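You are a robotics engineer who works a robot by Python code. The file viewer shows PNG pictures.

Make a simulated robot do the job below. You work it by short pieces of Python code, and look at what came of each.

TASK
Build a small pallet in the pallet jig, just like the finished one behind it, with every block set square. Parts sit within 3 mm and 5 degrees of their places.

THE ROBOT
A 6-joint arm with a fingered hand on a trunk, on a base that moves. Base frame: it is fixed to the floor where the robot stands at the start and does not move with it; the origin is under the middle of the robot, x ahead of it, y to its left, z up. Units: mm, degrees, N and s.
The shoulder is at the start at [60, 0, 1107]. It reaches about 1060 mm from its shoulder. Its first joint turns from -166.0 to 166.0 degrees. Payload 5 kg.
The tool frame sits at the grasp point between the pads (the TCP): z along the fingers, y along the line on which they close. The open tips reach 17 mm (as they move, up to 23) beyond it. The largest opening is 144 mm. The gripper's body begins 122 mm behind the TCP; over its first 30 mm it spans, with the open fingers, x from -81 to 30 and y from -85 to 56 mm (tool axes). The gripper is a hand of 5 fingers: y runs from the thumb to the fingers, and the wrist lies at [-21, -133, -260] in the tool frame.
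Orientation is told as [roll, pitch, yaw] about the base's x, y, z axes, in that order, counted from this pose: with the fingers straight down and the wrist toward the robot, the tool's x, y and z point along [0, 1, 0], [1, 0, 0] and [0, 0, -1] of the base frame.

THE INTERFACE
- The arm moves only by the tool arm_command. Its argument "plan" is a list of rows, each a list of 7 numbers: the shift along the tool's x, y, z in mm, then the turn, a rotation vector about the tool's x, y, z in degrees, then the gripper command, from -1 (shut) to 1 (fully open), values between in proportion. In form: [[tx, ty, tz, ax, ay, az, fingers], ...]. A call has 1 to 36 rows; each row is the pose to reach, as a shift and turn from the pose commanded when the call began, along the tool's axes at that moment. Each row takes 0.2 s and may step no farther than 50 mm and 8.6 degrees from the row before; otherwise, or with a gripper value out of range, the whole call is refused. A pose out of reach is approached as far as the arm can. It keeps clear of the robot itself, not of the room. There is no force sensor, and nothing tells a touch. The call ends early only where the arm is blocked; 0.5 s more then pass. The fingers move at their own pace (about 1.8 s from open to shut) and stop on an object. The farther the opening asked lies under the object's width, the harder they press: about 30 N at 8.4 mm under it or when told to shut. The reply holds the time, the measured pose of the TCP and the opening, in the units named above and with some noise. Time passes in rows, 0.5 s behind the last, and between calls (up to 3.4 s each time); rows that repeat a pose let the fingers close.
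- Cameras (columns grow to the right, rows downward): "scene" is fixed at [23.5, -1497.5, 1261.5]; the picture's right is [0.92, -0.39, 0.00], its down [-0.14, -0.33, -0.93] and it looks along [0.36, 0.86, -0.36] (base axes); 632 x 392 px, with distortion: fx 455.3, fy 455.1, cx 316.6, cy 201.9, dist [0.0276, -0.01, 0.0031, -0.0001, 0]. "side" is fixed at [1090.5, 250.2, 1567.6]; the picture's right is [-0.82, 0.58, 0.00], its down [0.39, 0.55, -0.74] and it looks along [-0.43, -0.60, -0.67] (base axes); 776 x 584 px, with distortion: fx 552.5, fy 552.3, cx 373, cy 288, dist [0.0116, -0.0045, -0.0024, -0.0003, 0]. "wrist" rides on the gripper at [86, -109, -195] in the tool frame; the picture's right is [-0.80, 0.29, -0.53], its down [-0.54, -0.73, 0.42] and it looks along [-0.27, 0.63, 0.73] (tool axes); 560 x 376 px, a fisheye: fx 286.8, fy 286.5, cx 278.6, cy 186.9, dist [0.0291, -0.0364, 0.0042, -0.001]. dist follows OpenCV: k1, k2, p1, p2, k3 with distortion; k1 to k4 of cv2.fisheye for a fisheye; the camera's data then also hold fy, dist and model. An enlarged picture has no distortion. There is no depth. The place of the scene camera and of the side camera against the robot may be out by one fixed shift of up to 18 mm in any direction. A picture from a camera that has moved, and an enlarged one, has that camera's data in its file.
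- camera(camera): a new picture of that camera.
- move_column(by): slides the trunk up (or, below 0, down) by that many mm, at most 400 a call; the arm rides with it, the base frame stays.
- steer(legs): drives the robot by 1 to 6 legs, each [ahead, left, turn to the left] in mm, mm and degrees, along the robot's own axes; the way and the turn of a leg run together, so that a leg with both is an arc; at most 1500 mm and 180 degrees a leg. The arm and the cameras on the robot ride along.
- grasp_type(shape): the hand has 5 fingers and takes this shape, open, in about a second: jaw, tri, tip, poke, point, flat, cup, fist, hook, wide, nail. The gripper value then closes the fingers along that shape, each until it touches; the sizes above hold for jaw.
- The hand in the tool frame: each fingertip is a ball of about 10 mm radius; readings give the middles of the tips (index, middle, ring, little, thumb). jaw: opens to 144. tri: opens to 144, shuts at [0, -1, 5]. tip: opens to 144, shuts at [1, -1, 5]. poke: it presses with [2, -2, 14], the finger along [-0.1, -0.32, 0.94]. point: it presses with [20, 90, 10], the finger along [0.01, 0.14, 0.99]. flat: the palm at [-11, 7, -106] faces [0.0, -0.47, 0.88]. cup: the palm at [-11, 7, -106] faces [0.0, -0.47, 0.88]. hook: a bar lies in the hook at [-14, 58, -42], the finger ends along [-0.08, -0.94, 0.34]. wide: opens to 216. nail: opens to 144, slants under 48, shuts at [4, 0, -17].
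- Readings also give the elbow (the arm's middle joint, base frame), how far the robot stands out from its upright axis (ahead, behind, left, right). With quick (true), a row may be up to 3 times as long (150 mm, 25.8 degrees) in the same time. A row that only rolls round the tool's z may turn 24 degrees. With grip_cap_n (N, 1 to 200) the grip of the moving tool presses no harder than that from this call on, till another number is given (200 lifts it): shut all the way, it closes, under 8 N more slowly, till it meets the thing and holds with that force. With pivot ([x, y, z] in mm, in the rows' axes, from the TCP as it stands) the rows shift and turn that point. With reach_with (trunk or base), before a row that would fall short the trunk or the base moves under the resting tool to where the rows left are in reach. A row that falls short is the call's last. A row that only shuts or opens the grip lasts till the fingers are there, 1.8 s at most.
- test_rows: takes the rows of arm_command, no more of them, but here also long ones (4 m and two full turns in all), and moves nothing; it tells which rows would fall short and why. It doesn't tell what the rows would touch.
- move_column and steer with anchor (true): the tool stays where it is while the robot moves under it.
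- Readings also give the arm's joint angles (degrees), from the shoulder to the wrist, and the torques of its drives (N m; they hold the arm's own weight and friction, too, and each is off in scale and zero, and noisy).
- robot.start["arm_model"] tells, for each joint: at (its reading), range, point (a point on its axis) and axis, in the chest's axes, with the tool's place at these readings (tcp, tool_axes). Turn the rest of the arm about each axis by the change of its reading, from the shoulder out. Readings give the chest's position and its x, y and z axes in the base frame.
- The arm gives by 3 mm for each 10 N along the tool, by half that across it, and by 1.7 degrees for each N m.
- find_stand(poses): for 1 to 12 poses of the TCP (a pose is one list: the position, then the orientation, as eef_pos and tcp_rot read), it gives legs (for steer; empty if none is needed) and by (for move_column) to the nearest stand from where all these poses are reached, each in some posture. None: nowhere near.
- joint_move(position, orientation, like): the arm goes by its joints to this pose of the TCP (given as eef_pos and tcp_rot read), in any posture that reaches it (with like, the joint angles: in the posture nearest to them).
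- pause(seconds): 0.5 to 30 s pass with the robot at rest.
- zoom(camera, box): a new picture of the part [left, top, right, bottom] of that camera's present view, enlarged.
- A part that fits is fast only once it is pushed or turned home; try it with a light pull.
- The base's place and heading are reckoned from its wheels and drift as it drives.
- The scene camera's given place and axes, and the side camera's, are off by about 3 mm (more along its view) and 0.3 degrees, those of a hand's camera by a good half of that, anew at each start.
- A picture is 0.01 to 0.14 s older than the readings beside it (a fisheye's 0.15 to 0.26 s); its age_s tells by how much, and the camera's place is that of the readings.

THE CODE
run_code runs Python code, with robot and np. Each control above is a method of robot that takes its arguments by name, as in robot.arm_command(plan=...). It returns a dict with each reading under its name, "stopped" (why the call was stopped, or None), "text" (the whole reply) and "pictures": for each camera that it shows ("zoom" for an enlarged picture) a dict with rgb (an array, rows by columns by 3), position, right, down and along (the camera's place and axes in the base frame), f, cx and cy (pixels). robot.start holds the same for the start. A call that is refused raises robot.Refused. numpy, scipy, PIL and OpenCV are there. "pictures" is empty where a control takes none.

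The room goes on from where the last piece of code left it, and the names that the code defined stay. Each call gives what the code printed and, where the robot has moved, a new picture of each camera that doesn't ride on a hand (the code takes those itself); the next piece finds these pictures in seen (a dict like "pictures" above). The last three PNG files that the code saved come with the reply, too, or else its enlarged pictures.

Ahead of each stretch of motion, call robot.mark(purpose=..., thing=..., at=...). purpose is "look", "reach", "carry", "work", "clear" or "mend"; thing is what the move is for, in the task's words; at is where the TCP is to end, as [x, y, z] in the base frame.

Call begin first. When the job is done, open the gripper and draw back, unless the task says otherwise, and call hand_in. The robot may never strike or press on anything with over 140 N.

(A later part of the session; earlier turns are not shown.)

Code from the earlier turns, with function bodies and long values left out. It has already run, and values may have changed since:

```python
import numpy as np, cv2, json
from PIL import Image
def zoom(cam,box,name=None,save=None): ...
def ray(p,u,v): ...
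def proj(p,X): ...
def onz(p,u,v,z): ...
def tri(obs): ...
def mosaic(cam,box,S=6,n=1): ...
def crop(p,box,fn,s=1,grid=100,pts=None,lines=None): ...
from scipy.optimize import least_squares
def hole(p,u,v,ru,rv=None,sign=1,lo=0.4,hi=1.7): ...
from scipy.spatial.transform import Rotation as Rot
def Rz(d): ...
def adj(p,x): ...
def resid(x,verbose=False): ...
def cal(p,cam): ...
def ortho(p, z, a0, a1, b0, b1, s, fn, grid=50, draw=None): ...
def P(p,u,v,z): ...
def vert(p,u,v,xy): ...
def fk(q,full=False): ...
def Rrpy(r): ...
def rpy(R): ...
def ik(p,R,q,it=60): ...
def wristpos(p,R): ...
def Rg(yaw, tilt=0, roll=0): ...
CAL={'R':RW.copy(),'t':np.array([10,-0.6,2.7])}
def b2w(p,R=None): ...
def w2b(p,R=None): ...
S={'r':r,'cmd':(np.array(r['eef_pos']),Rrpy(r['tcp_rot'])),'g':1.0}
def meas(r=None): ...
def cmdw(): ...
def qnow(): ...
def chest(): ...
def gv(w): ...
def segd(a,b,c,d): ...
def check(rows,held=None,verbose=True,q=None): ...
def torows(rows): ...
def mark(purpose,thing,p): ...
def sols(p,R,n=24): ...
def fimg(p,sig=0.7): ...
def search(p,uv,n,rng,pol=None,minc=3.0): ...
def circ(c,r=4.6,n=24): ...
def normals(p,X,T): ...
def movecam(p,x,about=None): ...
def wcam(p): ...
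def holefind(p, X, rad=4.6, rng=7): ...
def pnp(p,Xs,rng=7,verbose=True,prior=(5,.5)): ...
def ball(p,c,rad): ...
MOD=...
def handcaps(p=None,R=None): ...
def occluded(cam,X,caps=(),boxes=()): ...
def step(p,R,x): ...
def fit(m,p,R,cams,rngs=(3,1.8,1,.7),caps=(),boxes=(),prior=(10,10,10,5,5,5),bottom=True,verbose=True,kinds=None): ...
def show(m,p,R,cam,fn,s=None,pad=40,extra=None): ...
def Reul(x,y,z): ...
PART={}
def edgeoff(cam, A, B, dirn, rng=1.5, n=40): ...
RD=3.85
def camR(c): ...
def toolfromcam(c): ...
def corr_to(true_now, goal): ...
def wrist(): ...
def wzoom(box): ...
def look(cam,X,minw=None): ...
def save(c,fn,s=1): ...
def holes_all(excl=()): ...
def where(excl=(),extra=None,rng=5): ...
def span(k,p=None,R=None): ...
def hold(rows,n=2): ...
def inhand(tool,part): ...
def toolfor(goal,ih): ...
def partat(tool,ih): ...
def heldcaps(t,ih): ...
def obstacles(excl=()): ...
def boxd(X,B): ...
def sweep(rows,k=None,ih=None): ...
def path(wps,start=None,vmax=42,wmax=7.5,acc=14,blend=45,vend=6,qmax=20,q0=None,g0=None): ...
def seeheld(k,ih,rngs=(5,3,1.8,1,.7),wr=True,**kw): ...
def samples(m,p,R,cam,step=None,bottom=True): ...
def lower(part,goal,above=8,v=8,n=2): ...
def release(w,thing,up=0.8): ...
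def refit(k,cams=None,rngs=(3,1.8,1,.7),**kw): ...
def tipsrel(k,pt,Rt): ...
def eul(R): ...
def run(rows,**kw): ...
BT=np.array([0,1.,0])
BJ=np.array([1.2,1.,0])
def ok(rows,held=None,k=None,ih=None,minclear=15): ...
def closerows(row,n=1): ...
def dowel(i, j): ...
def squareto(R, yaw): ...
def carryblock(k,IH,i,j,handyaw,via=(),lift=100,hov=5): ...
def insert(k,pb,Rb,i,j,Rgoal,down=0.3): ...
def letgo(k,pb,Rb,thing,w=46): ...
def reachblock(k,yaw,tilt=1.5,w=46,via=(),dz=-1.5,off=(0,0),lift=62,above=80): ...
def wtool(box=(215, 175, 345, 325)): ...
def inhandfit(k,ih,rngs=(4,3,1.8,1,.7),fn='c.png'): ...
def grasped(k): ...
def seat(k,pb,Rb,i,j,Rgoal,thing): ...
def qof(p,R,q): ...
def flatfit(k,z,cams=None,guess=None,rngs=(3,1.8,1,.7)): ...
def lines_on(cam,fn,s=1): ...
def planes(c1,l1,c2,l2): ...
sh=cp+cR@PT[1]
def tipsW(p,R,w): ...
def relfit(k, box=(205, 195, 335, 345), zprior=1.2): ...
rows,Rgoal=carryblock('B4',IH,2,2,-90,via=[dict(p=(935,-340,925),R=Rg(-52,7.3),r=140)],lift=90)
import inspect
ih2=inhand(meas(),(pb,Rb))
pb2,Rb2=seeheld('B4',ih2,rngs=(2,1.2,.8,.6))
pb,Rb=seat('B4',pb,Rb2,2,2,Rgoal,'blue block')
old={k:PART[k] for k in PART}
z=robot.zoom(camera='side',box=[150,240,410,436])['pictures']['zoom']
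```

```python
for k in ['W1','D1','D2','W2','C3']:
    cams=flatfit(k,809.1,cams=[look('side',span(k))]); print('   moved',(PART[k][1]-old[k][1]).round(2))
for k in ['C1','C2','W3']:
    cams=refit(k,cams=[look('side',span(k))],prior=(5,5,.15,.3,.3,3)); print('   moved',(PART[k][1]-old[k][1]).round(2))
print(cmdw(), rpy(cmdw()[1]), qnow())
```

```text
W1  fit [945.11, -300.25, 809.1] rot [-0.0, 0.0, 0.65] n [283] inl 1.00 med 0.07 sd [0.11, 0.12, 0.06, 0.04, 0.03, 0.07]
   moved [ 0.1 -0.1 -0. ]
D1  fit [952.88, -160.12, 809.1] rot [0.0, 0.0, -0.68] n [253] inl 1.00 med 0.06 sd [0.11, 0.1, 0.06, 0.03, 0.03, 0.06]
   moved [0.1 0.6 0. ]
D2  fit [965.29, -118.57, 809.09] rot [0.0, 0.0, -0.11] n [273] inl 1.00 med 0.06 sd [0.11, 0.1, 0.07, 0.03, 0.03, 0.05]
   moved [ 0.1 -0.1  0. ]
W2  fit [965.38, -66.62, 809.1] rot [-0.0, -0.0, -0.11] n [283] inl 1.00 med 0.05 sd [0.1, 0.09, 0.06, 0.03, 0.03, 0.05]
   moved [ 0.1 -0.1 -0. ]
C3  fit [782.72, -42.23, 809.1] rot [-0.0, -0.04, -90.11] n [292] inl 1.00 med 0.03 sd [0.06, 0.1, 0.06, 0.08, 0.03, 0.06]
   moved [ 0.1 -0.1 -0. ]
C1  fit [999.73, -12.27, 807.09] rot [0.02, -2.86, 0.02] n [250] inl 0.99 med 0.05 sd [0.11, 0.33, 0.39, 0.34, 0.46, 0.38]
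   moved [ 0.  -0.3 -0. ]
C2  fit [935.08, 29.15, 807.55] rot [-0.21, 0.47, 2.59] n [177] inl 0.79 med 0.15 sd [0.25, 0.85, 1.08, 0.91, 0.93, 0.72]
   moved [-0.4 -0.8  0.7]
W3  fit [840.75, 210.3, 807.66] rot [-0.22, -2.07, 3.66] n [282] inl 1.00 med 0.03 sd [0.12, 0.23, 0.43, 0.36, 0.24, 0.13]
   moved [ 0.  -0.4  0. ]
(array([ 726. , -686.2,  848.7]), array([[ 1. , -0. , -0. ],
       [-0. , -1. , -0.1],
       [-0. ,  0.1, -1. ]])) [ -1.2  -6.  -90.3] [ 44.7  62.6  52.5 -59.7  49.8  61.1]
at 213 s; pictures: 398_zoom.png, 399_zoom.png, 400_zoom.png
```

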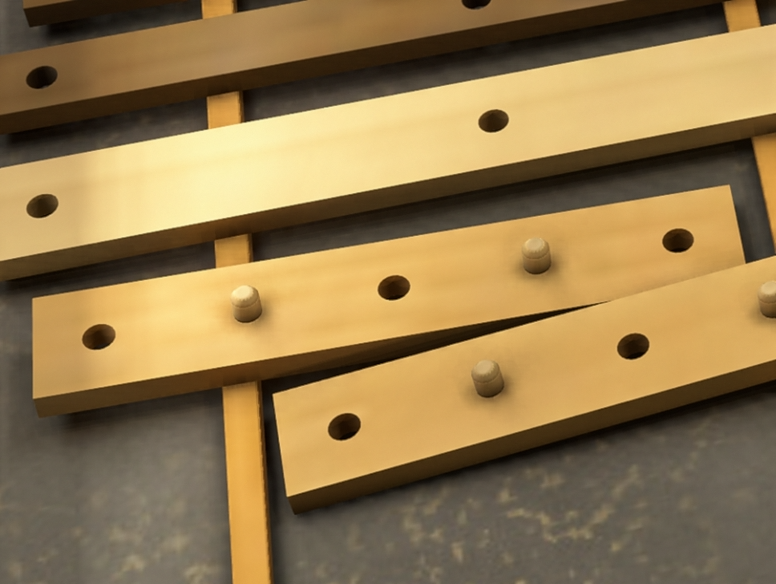

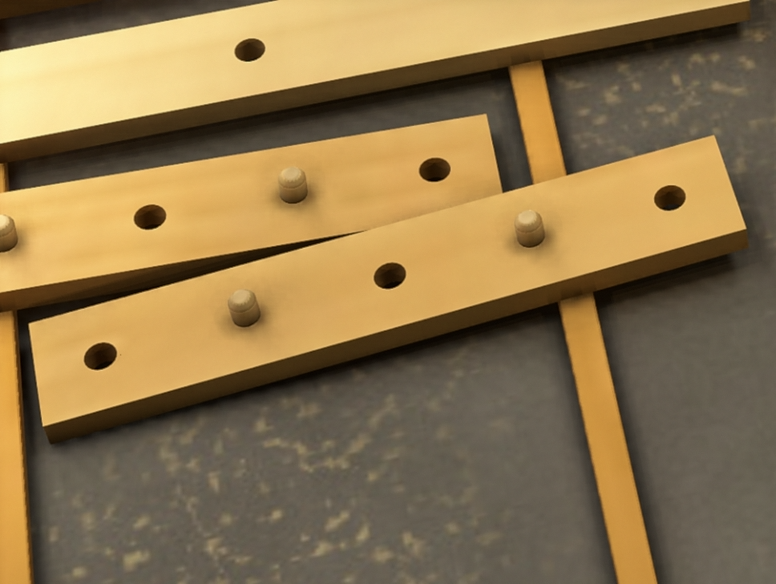

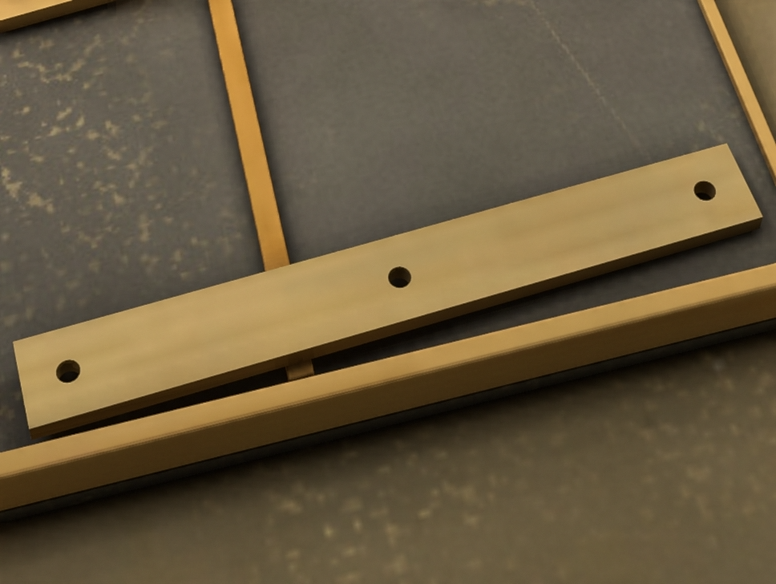

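```python
za=look('side',span('C2')); 
best=[]
for yaw in [1.75,4,6,8,10]:
    for db in (0,5):
        p0=old['C2'][1]+[0,db,0]; R_=Rz(yaw)@Rot.from_euler('y',2.7,degrees=True).as_matrix()
        p,R=fit(MOD['C'],p0,R_,[za],rngs=(6,4,3,1.8,1,.7),prior=(10,10,.2,.3,.3,6),boxes=[(MOD['C'],PART['C1'][1],PART['C1'][2])])
        best.append((p,R))
show(MOD['C'],*best[-3],za,'a.png',pad=70)
```

```text
fit [935.78, 25.7, 807.02] rot [0.07, 2.7, 3.02] n [275] inl 1.00 med 0.04 sd [0.11, 0.51, 0.64, 0.33, 0.48, 0.38]
  fit [935.13, 35.51, 806.96] rot [12.23, 2.04, 3.49] n [110] inl 0.95 med 0.07 sd [0.29, 0.61, 0.72, 0.9, 0.95, 0.89]
  fit [935.78, 25.7, 807.02] rot [0.07, 2.7, 3.02] n [275] inl 1.00 med 0.04 sd [0.11, 0.51, 0.65, 0.34, 0.48, 0.38]
  fit [934.97, 36.72, 806.93] rot [15.92, 1.43, 4.13] n [108] inl 0.76 med 0.14 sd [0.31, 0.56, 0.65, 0.95, 1.02, 1.06]
  fit [935.78, 25.7, 807.02] rot [0.07, 2.7, 3.02] n [275] inl 1.00 med 0.04 sd [0.11, 0.51, 0.64, 0.34, 0.48, 0.38]
  fit [935.69, 32.48, 806.98] rot [0.24, 5.16, 5.81] n [148] inl 0.73 med 0.21 sd [0.27, 0.68, 0.8, 0.77, 1.23, 0.95]
  fit [935.78, 25.7, 807.02] rot [0.07, 2.7, 3.02] n [275] inl 1.00 med 0.04 sd [0.11, 0.51, 0.64, 0.34, 0.48, 0.38]
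  fit [936.55, 38.31, 812.39] rot [0.43, 8.79, 3.99] n [137] inl 0.77 med 0.15 sd [0.31, 1.81, 2.25, 1.07, 1.06, 0.84]
  fit [935.78, 25.7, 807.02] rot [0.07, 2.7, 3.02] n [275] inl 1.00 med 0.04 sd [0.11, 0.51, 0.64, 0.34, 0.48, 0.38]
  fit [935.12, 35.94, 807.55] rot [2.83, 4.37, 8.65] n [139] inl 0.78 med 0.12 sd [0.31, 1.23, 1.58, 1.12, 1.52, 1.23]
at 213 s; pictures: a.png
```

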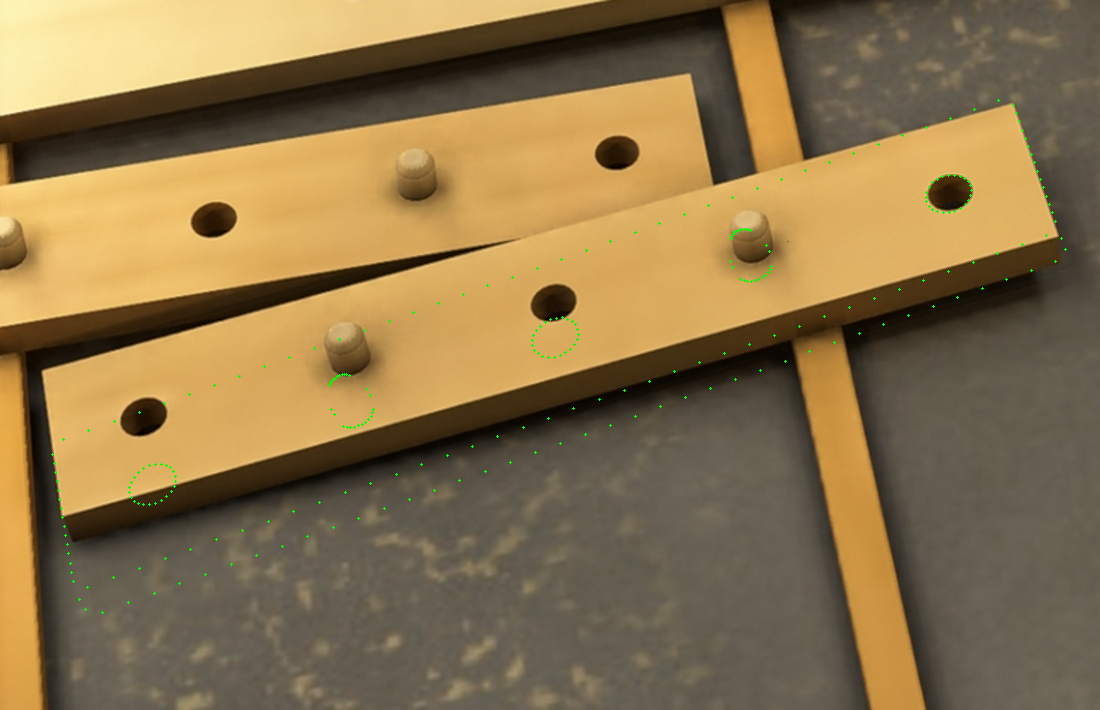

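```python
PART['C2']=('C',*best[0])
print(S['r']['text'])
print(CAL, sh)
print(robot.start['text'][:1500])
Image.fromarray(robot.start['pictures']['wrist']['rgb']).resize((1120,752),Image.BICUBIC).save('a.png')
z=robot.zoom(camera='scene',box=[60,230,330,392])['pictures']['zoom']; Image.fromarray(z['rgb']).resize((1100,682),Image.BICUBIC).save('b.png')
z=robot.zoom(camera='side',box=[480,300,776,584])['pictures']['zoom']; Image.fromarray(z['rgb']).save('c.png')
```

```text
time_s: 213.2
eef_pos: [428.3, -896.8, 849.6]
tcp_rot: [-1.1, -5.7, -110.7]
gripper_width: 48.7
shape: tri
fingertips: [[13.8, 33.6, 5.9], [-11.6, 33.8, 6.5], [-36.1, -9.3, -82.2], [-52.5, -11.0, -91.6], [-0.3, -38.3, 2.8]]
joint angles: [44.7, 62.6, 0.0, 52.5, -59.7, 49.8, 61.1]
joint torques: [-1.34, -37.1, -0.63, -22.49, -1.62, -0.55, -0.31]
elbow: [302.0, -391.4, 1234.1]
joints allow a turn about the tool's z of: [20.0, -30.0]
trunk travel left (down, up): [-516.0, 74.0]
robot x, y, heading: [109.1, -66.4, -20.3]
stands out: [698.0, 319.0, 319.0, 748.0]
chest position: [110.7, -69.0, 1106.8]
chest axes: [[0.937, -0.3494, -0.001], [0.3494, 0.937, 0.0013], [0.0005, -0.0016, 1.0]]
{'R': array([[ 0.9, -0.4,  0. ],
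       [ 0.4,  0.9,  0. ],
       [ 0. ,  0. ,  1. ]]), 't': array([8.2, 3. , 2.8])} [ 197.1  -21.4 1108.8]
time_s: 0.0
eef_pos: [-93.5, -440.3, 1077.9]
tcp_rot: [0.0, -0.1, -0.1]
gripper_width: 143.8
shape: jaw
fingertips: [[8.9, 80.9, 5.2], [-15.8, 82.3, 5.2], [-38.6, 83.1, 1.0], [-61.2, 80.2, -25.9], [0.7, -83.1, 3.8]]
joint angles: [121.8, 17.1, 0.0, 91.7, -6.3, 113.0, -163.4]
joint torques: [-0.33, -23.67, -0.6, -20.53, 2.51, 1.67, -0.22]
elbow: [-16.3, -119.9, 1436.3]
trunk travel left (down, up): [-516.0, 74.0]
robot x, y, heading: [2.2, -1.7, -0.0]
stands out: [319.0, 319.0, 319.0, 529.0]
chest position: [-1.8, -0.5, 1105.7]
chest axes: [[1.0, 0.0, 0.0011], [0.0, 1.0, 0.0009], [-0.0011, -0.0009, 1.0]]
at 213 s; pictures: a.png, b.png, c.png
```

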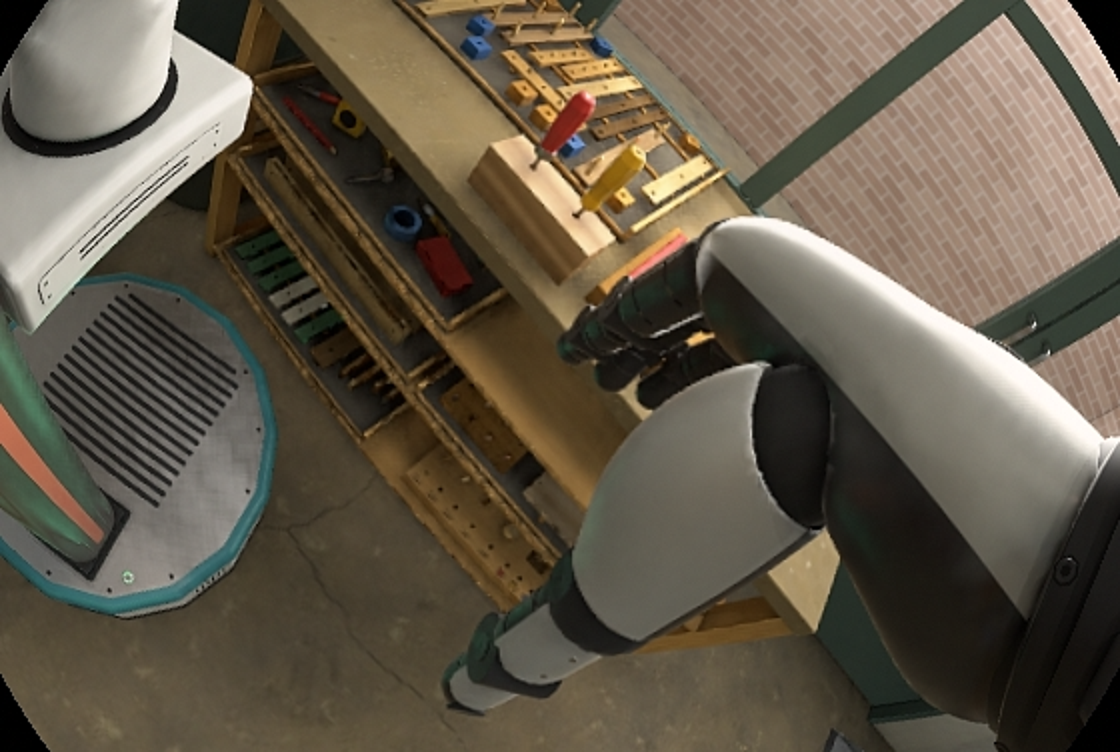

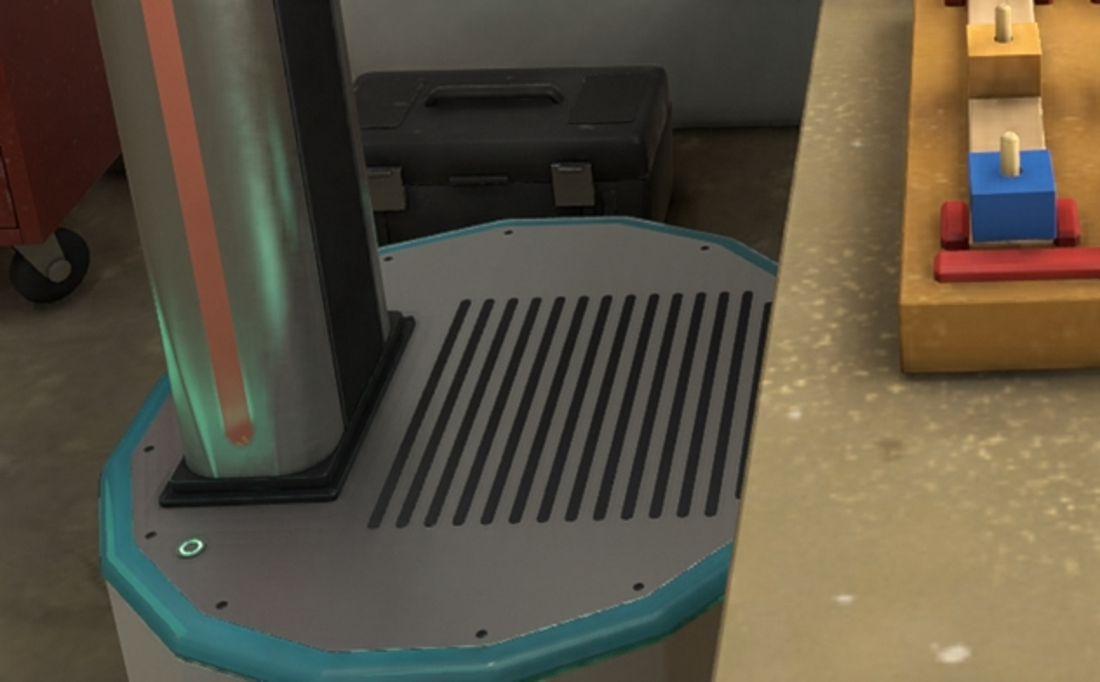

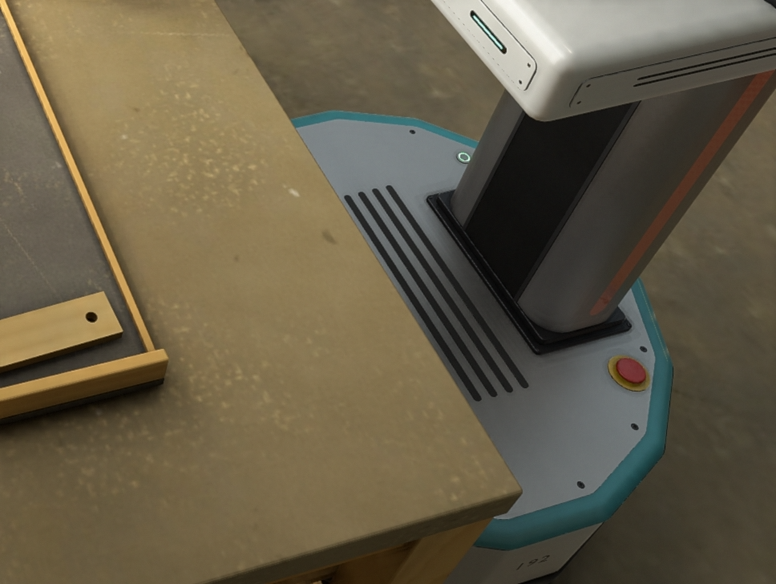

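```python
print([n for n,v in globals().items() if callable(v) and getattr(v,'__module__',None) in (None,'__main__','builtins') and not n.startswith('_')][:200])
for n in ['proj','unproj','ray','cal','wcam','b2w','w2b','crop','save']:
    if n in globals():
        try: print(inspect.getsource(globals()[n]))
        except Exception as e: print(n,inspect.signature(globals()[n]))
w0=robot.start['pictures']['wrist']
im=Image.fromarray(w0['rgb']).crop((90,0,330,330)).resize((960,1320),Image.BICUBIC); im=im.point(lambda v:min(255,int(255*(v/255)**.6))); im.save('a.png')
```

```text
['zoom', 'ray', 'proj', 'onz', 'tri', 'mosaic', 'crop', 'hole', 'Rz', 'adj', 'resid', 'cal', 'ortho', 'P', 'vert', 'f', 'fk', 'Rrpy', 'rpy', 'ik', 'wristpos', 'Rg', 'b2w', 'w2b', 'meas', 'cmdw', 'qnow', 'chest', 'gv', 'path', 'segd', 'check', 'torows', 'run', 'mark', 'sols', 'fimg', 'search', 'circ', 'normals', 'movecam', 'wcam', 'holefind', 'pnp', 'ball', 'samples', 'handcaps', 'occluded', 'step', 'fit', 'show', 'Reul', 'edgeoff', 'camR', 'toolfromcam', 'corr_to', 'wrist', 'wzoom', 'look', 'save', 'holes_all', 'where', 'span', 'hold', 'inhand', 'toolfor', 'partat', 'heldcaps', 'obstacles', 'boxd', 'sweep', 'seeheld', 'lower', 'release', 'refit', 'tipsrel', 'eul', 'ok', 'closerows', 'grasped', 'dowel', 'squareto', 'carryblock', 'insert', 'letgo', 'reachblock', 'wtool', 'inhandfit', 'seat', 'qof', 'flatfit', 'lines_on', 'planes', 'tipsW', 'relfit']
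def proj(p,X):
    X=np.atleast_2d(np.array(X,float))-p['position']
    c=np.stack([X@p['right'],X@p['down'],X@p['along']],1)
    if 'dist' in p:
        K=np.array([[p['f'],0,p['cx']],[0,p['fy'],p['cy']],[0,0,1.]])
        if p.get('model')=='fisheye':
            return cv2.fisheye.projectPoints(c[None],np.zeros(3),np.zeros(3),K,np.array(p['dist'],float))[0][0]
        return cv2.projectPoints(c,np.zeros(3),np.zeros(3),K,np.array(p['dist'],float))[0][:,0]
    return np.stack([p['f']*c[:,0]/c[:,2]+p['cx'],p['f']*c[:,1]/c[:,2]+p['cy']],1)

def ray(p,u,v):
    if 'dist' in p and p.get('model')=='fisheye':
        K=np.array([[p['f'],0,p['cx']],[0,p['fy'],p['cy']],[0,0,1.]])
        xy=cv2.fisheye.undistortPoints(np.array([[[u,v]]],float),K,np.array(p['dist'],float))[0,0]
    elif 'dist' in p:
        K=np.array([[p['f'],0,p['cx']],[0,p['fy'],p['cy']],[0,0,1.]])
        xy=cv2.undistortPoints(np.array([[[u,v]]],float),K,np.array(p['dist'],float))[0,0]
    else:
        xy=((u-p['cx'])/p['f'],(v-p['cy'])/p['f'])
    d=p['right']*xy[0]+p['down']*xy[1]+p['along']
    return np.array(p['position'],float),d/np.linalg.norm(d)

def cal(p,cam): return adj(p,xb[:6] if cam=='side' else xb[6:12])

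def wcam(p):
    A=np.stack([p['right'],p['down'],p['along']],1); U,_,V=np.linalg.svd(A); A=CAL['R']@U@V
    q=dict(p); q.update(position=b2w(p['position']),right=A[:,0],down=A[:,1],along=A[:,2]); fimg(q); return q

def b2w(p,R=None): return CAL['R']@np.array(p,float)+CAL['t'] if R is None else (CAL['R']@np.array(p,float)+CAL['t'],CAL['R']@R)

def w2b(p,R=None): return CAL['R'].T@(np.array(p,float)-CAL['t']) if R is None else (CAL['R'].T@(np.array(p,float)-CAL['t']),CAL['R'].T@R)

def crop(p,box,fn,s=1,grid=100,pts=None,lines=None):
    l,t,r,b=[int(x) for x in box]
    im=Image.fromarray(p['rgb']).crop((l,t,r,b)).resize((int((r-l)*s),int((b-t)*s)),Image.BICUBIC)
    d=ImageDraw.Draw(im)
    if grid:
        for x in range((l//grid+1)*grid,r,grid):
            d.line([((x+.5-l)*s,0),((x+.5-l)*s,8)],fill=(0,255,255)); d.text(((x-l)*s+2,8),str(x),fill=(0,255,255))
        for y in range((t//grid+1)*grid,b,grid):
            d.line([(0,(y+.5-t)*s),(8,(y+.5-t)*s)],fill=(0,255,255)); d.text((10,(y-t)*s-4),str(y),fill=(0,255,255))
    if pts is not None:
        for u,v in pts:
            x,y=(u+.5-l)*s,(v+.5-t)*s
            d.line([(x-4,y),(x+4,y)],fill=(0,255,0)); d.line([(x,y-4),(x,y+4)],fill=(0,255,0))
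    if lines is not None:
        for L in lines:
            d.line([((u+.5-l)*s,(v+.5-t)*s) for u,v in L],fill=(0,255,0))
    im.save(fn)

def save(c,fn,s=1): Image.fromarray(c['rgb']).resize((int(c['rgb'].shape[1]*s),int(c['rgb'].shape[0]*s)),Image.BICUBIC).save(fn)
at 213 s; pictures: a.png
```

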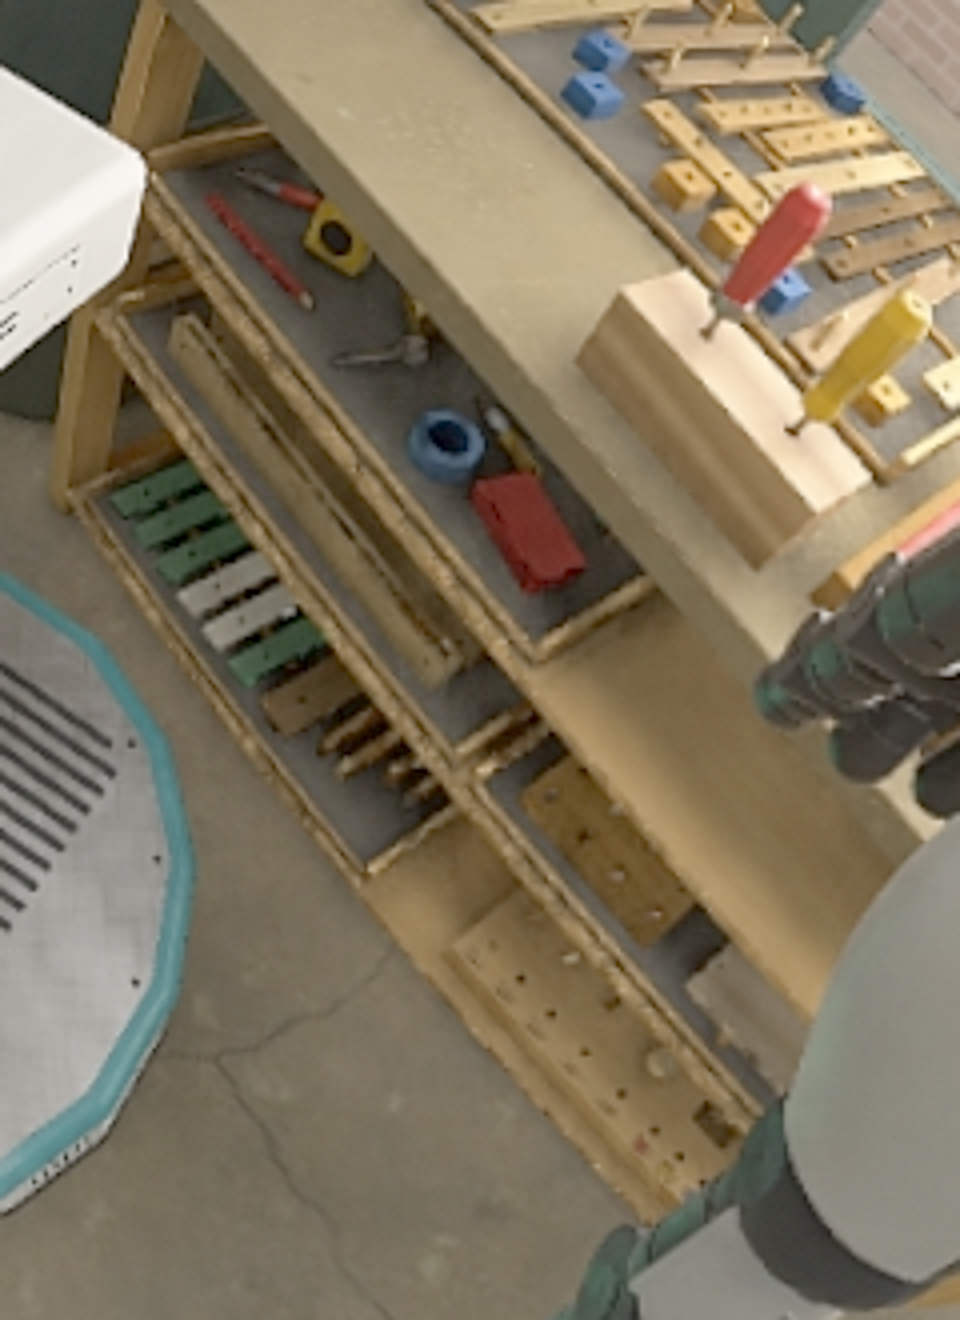

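```python
wc=wcam(w0)
def bp(c,u,v,z):
    o,d=ray(c,u,v); return o+d*(z-o[2])/d[2]
print('foot',bp(wc,90+52/4,503/4,0), 'top edge',bp(wc,90+330/4,160/4,786),bp(wc,90+700/4,560/4,786))
for z in (40,80,120): print('low shelf',z,bp(wc,90+362/4,885/4,z),bp(wc,90+65/4,505/4,z))
sc=cal(robot.start['pictures']['side'],'side')
print('edge side',bp(sc,480+521/776*296,300+491/584*284,786),bp(sc,480+300/776*296,300+130/584*284,786))
print('base centre',b2w([109.1,-66.4,0]),chest()[0])
```

```text
foot [470.1 382.6   0. ] top edge [452.1  78.4 786. ] [ 467.  -309.9  786. ]
low shelf 40 [ 483.1 -266.6   40. ] [467.1 346.9  40. ]
low shelf 80 [ 465.6 -270.9   80. ] [450.1 322.7  80. ]
low shelf 120 [ 448.1 -275.3  120. ] [433.2 298.5 120. ]
edge side [431.3 400.7 786. ] [373.8  86.2 786. ]
base centre [133.8 -20.6   2.8] [ 136.2  -22.5 1109.6]
at 213 s; pictures: none, as the robot has not moved
```

```python
def gripon(k,x,yaw=-90,tilt=2,dz=0.5,y=0.,roll=0):
    t,p,R=PART[k]; Rt=R@Rg(yaw,tilt,roll)
    return p+R@[x,y,dz]+Rt@np.array([-0.8,1.8,0]),Rt
def reachd(p,R): return np.linalg.norm(wristpos(p,R)-sh)
g=gripon('C2',-77); print(g[0],rpy(g[1]),reachd(*g))
pc,Rc=cmdw()
rows=hold(path([dict(p=pc+[0,0,66],v=26,r=30),dict(p=g[0]-BT+[0,-25,105],R=g[1],w=50,r=55),dict(p=g[0]-BT+[0,0,0.5],v=16)],vmax=46,vend=4),2)
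o=ok(rows)
np.random.seed(0)
for yaw in (90,-90):
  for x in (-22,):
    g3=gripon('C3',x,yaw); print('C3',g3[0],rpy(g3[1]),round(reachd(*g3))); print([q.round(0).tolist() for q in sols(*g3)])
print(robot.start['arm_model'])
```

```text
[858.3  19.8 811.3] [ -2.7  -1.9 -86.9] 671.0142307558194
rows 28 qmin [-15.5  36.6  52.4 -68.   50.5  56.9] qmax [ 44.8  62.1  88.2 -58.5  89.5  96. ] 
  qend [-15.5  55.5  70.3 -64.3  85.1  96. ] min|q5| 50.5 ikerr 0.0 maxdq 7.3 reach 720.0 clear 181 (0, 2)
sweep 2|B4 13|B4 30|BB3d 30|BB3d 30|BB3d 31|BB3d 31|BB3d 40|BB3d 47|BB3d 44|BB3d 60|B1 76|wallR 84|wallR 91|D1 91|D2 91|W2 92|W2 87|C2 77|C2 66|C2 53|C2 38|C2 23|C2 10|C2 4|C2 4|floor 4|floor 4|floor
C3 [784.6 -21.  809.6] [-0.  -2.  -0.1] 448
[[3.0, 29.0, 121.0, -7.0, -10.0, 10.0]]
C3 [781.  -19.4 809.6] [  0.   -2.  179.9] 728
[[-2.0, 67.0, 49.0, -45.0, 129.0, 136.0], [-2.0, 67.0, 49.0, -133.0, -129.0, 48.0]]
{'at': [121.81, 17.06, 0.0, 91.7, -6.27, 113.0, -163.39], 'range': [[-164.0, 164.0], [-84.0, 118.0], [0.0, 0.0], [2.0, 147.0], [-164.0, 164.0], [-164.0, 164.0], [-172.0, 172.0]], 'point': [[61.0, 0.8, -171.5], [61.2, 1.0, 0.2], [44.9, -25.4, 101.7], [-12.9, -118.7, 327.0], [-85.1, -235.1, 322.1], [-224.4, -459.7, 232.7], [-182.3, -459.7, 176.7]], 'axis': [[-0.0011, -0.0009, -1.0], [0.8498, -0.527, -0.0004], [0.0, 0.0, 0.0], [0.8498, -0.527, -0.0004], [-0.4994, -0.805, -0.3204], [0.4977, -0.8305, -0.2502], [0.6009, -0.0013, -0.7994]], 'slides': [False, False, False, False, False, False, False], 'tcp': [-91.3, -438.7, -27.7], 'tool_axes': [[0.0009, 1.0, -0.001], [1.0, -0.0009, -0.0012], [-0.0012, -0.001, -1.0]]}
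at 213 s; pictures: scene, side
```

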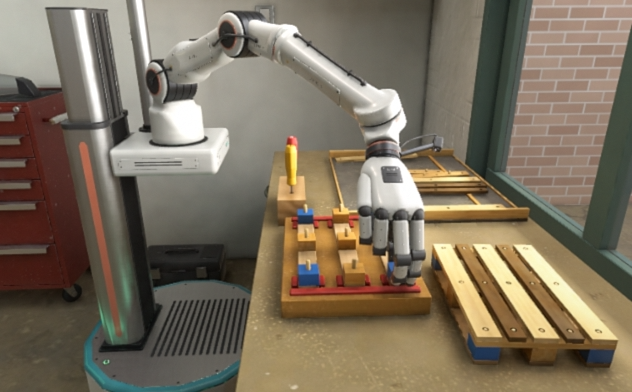

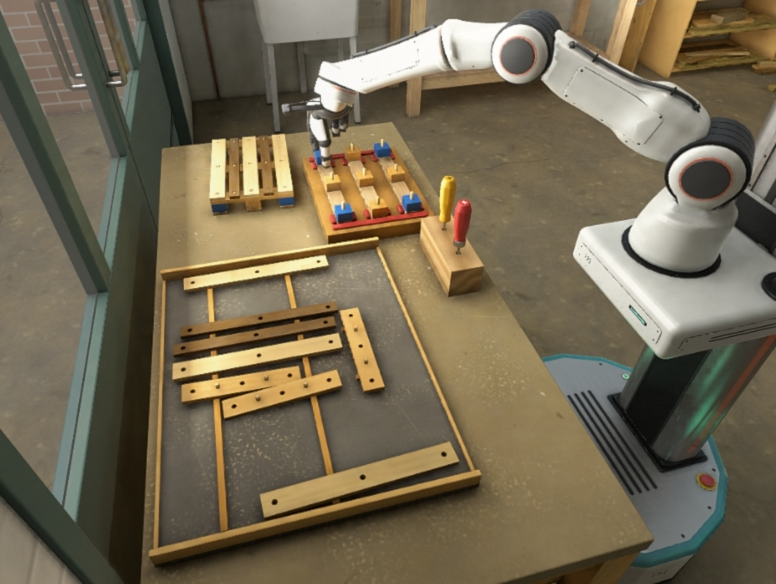

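```python
mark('reach','cross board',rows[-1][0]); r=run(rows)
pt,Rt,wf,x=where(excl=('C2',))
tipsrel('C2',pt,Rt)
pt2,Rt2=relfit('C2'); tipsrel('C2',pt2,Rt2)
print('goal',g[0])
```

```text
t 219.6 at [859.   19.8 813.3] [ -2.8  -1.9 -87. ] err [0.7 1.  1.6] [0.02, 0.1, -0.11] w 49.2 stopped None
pnp 11 [-2.44, -0.61, 1.2, 0.26, 0.08, -0.02] res px [0.25, 0.13, 0.02, 0.04, 0.05, 0.15, 0.06, 0.04, 0.07, 0.04, 0.11]
 true tcp [856.8  21.8 813.1] [-2.89, -1.74, -86.86] | vs cam-reading [-2.7  0.3  0.8] vs reading [-2.2  2.  -0.2] vs cmd [-1.5  2.9  1.4]
 tips in part frame [[-65.8, -34.6, -2.4], [-90.9, -35.9, -2.8], [-79.2, 37.2, -2.9]]
 rel  fit [78.69, -0.34, 1.57] rot [-178.0, 0.07, 0.16] n [105] inl 0.98 med 0.02 sd [0.26, 0.52, 0.87, 0.32, 0.31, 0.26]
 tcp by part [857.4  21.4 812.4] vs reading [-1.6  1.7 -0.9] vs cmd [-0.9  2.6  0.7]
 tips in part frame [[-65.4, -35.0, -2.9], [-90.5, -36.2, -3.4], [-78.5, 36.8, -3.7]]
goal [858.3  19.8 811.3]
at 220 s; pictures: scene, side, c.png
```

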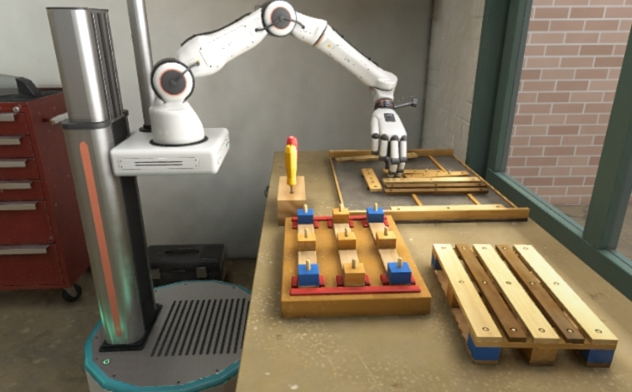

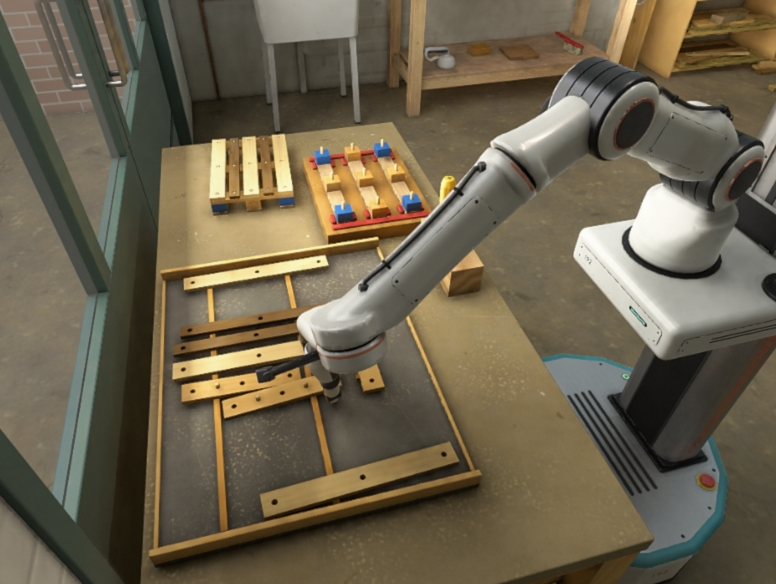

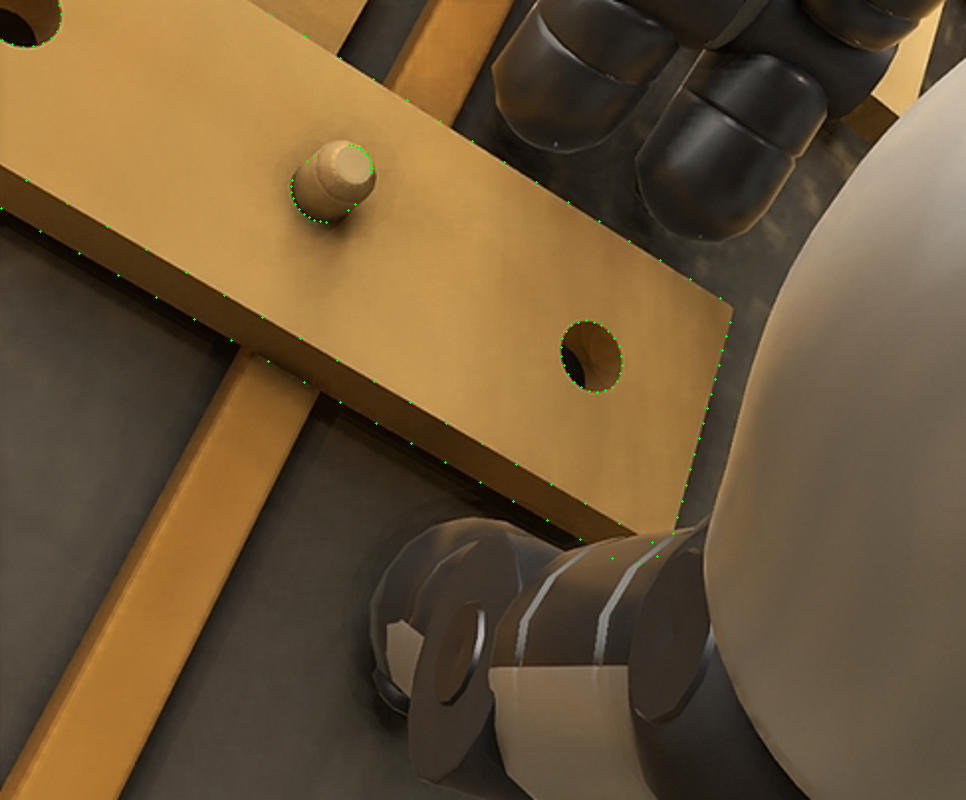

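```python
pc,Rc=cmdw(); p1=pc+[1.0,-0.5,-1.3]
mark('reach','cross board',p1); r=run([(p1,Rc,S['g']),(p1,Rc,-1.)],grip_cap_n=15)
IH=grasped('C2'); print(IH[0],eul(IH[1]))
for j in range(3): print([dowel(i,j).round(2).tolist() for i in range(3)])
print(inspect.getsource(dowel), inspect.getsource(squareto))
```

```text
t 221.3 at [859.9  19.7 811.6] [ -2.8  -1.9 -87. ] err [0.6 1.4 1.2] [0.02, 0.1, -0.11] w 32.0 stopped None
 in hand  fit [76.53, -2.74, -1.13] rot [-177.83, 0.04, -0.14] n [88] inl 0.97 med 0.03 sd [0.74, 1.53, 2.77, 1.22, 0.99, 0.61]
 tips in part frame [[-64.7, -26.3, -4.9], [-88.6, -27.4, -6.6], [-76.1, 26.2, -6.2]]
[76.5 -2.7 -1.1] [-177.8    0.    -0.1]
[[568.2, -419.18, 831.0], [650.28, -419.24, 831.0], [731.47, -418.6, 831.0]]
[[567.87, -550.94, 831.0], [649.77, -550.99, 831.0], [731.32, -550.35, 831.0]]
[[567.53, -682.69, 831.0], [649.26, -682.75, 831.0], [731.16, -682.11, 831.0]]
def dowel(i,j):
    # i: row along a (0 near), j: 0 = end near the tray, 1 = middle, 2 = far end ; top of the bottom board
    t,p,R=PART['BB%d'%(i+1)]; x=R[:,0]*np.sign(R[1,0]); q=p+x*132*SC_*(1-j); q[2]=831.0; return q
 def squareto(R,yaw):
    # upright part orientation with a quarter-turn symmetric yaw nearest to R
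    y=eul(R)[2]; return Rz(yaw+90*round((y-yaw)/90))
at 221 s; pictures: scene, side, c.png
```

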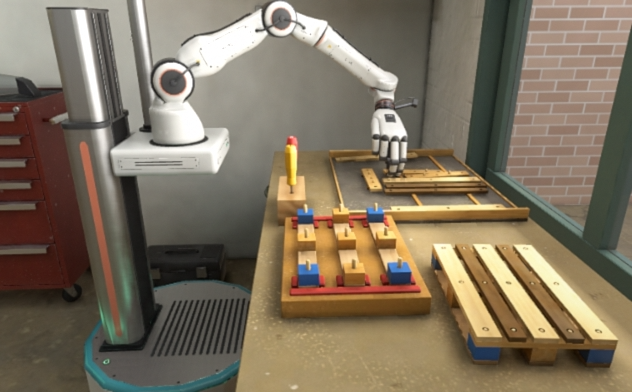

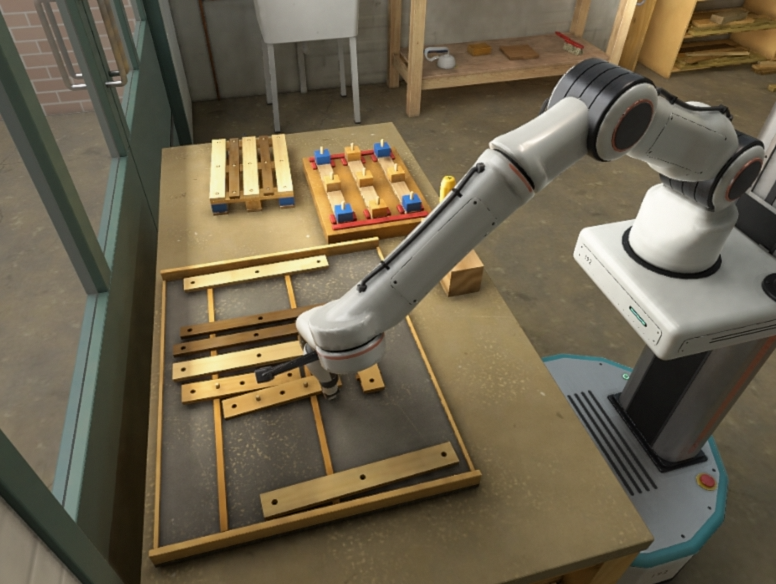

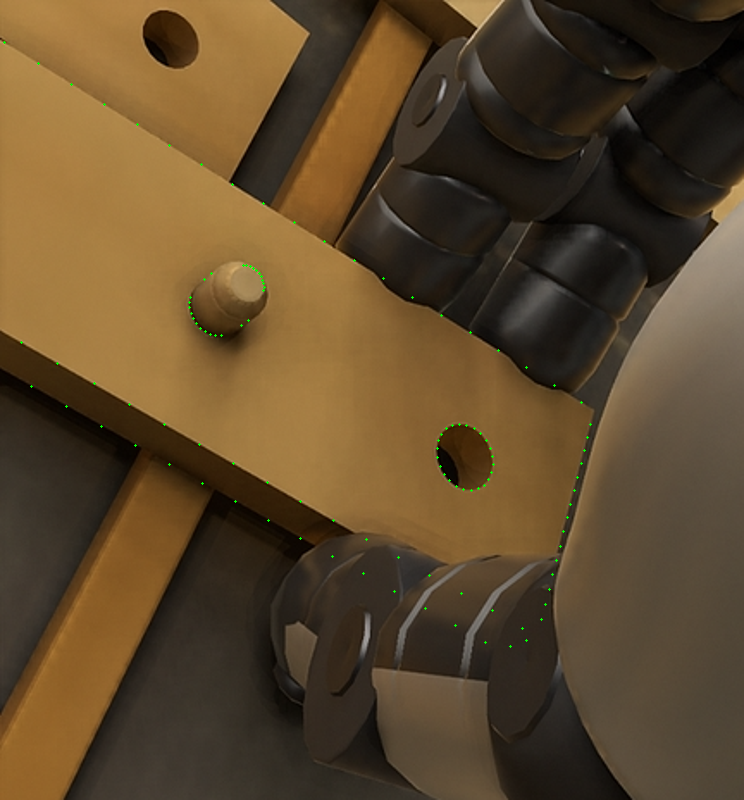

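```python
def dowfit(c,z0,z1,cams,caps=()):
    c=np.array(c[:2],float); x=np.zeros(3)
    def pts(x,cam):
        cc=c+x[:2]; d=cam['position'][:2]-cc; d/=np.linalg.norm(d); d=np.r_[d,0]; e=np.array([-d[1],d[0],0]); X=[];T=[]
        for z in np.arange(z0+2,z1-3.4,1.0):
            for sg in (-1,1): X.append(np.r_[cc,z]+sg*RD*e);T.append(np.array([0,0,1.])*sg)
        for a in np.linspace(-.9,.9,11):
            v=np.cos(a)*d+np.sin(a)*e; X.append(np.r_[cc,z1-.15+x[2]]-2.45*v); T.append(np.cross([0,0,1.],v))
        return np.array(X),np.array(T)
    for rg in (1.6,1,.6):
        data=[]
        for cam in cams:
            X,T=pts(x,cam); uv,n=normals(cam,X,T); mm=np.median((X-cam['position'])@cam['along'])/cam['f']
            t,ok_,mag=search(cam,uv,n,max(1.5,rg/mm),None,minc=1.5); ok_&=~occluded(cam,X,list(caps))
            data.append((cam,ok_,uv+n*t[:,None],n,mm,np.minimum(1,mag/6)))
        f=lambda x:np.concatenate([(((proj(cam,pts(x,cam)[0])-q)*n).sum(1)*mm*wt/.2)[o] for cam,o,q,n,mm,wt in data]+[x/[3,3,.5]])
        s=least_squares(f,x,loss='cauchy'); x=s.x
    return np.r_[c+x[:2],z1+x[2]],np.median(np.abs(s.fun[:-3]))*.2
DOW={}
for j in range(3):
    X=np.array([dowel(i,j)+[da,0,dz] for i in (0,2) for da in (-10,10) for dz in (20,45)])
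    cams=[look('side',X),look('scene',X)]
    for i in range(3):
        q,e=dowfit(dowel(i,j),854.6,873,cams); DOW[i,j]=q; print(i,j,q.round(2).tolist(),(q-dowel(i,j))[:2].round(2).tolist(),round(e,2))
for k in ['B4']:
    flatfit(k,854.55)
```

```text
0 0 [568.09, -419.11, 873.04] [-0.11, 0.07] 0.12
1 0 [649.91, -418.72, 873.09] [-0.37, 0.52] 0.12
2 0 [731.29, -418.72, 873.03] [-0.18, -0.12] 0.07
0 1 [567.74, -550.98, 873.01] [-0.13, -0.05] 0.11
1 1 [649.58, -550.55, 873.06] [-0.19, 0.45] 0.11
2 1 [731.17, -550.42, 873.1] [-0.15, -0.07] 0.09
0 2 [567.32, -682.84, 873.0] [-0.22, -0.15] 0.08
1 2 [649.19, -682.17, 873.03] [-0.07, 0.57] 0.06
2 2 [731.05, -682.28, 873.06] [-0.11, -0.18] 0.05
B4  fit [730.5, -682.85, 854.64] rot [-0.0, -0.0, -90.22] n [133, 138] inl 0.89 med 0.08 sd [0.09, 0.16, 0.09, 0.03, 0.03, 0.35]
at 221 s; pictures: 418_zoom.png, 419_zoom.png, 420_zoom.png
```

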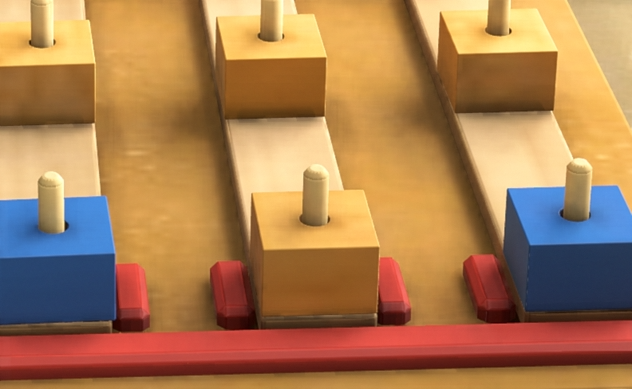

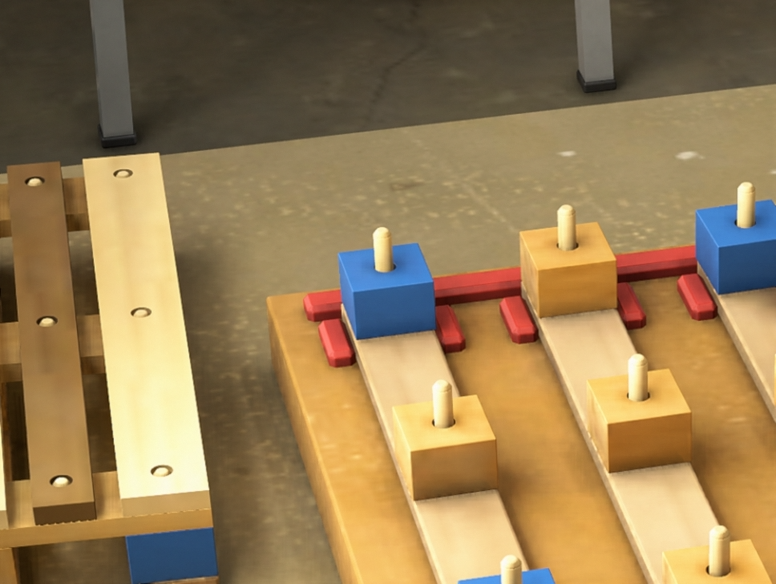

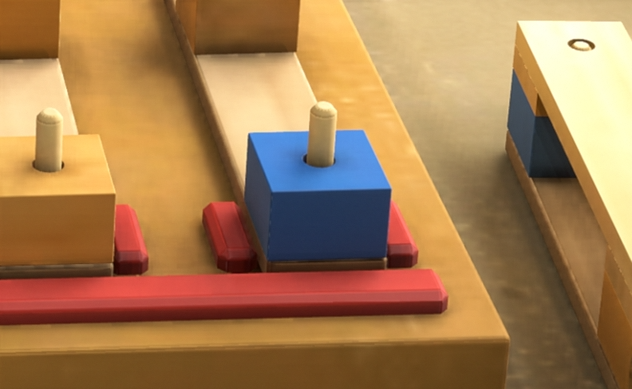

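```python
src=inspect.getsource(fit).replace("    if verbose: print(","    S['fq']=dict(n=[len(d[1]) for d in data],inl=(np.abs(rr)<.35).mean(),med=np.median(np.abs(rr)),sd=3*np.sqrt(np.diag(cov)))\n    if verbose: print(")
exec(src)
def rowgoal(pts,z,Rnow):
    pts=np.array(pts); c=pts.mean(0); d=pts[-1]-pts[0]; y=np.degrees(np.arctan2(d[1],d[0]))
    y+=180*round((eul(Rnow)[2]-y)/180); return np.r_[c[:2],z],Rz(y)
def Ry(a): return Rot.from_euler('y',a,degrees=True).as_matrix()
def holeerr(k,p,R,pts):
    m=MOD[PART[k][0]]; Hh=np.array([p+R@[x,0,-9] for x in m['holes']]); pts=np.array(pts)
    e=np.array([h-pts[np.argmin(np.linalg.norm((pts-h)[:,:2],axis=1))] for h in Hh]); print(' hole bottoms - dowel tips',e.round(1).tolist()); return e
pts=[DOW[i,2] for i in range(3)]; G=rowgoal(pts,863.6,np.eye(3)); print(G[0],eul(G[1]))
IH=(np.array([76.5,-1.8,0.0]),IH[1])
tg=toolfor((G[0]+[0,0,29]-BJ,G[1]@Ry(-1.2)),IH); print(tg[0],rpy(tg[1]))
pc,Rc=cmdw()
rows=hold(path([dict(p=pc+[0,2,110],v=28,r=55),dict(p=[690,-500,tg[0][2]+32],r=90),dict(p=tg[0]+[0,0,26],R=tg[1],r=22),dict(p=tg[0],v=14)],vmax=46),2)
o=ok(rows,heldcaps('C',IH),'C2',IH)
```

```text
[ 649.2 -682.4  863.6] [0.  0.  0.2]
[ 571.5 -685.3  891.1] [  1.2  -2.2 -90. ]
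rows 26 qmin [-15.3  29.6  70.3 -66.2  32.9  57.8] qmax [ 56.6  54.4  97.9 -51.5  91.6  94.8] 
  qend [ 56.6  42.4  81.9 -52.9  32.9  60.4] min|q5| 32.9 ikerr 0.0 maxdq 5.7 reach 671.0 clear 139 (13, 6)
sweep 16|floor|4.4|C1 40|C1|24.2|C1 64|C1|46.2|C1d 84|W2|68.0|C1d 95|W2|84.4|C1d 95|C3d|90.4|C1d 94|C3d|94.6|D2 93|C3d|94.8|D1 98|D1|95.1|D1 102|W1|98.1|D1 86|wallR|93.3|wallR 80|B1|79.2|wallR 47|BB3d|61.3|BB3d 35|BB3d|40.3|BB3d 39|BB3d|39.6|BB3d 54|BB3d|51.4|BB3d 35|BB2d|40.5|BB3d 36|BB2d|37.1|BB3d 37|BB2d|41.0|BB3d 40|BB1d|47.9|BB2d 30|BB1d|35.4|BB1d 30|BB1d|30.3|BB1d 21|BB1d|18.4|BB1d 14|BB1d|8.7|BB1d 14|BB1d|8.7|BB1d 14|BB1d|8.7|BB1d
at 221 s; pictures: scene, side
```

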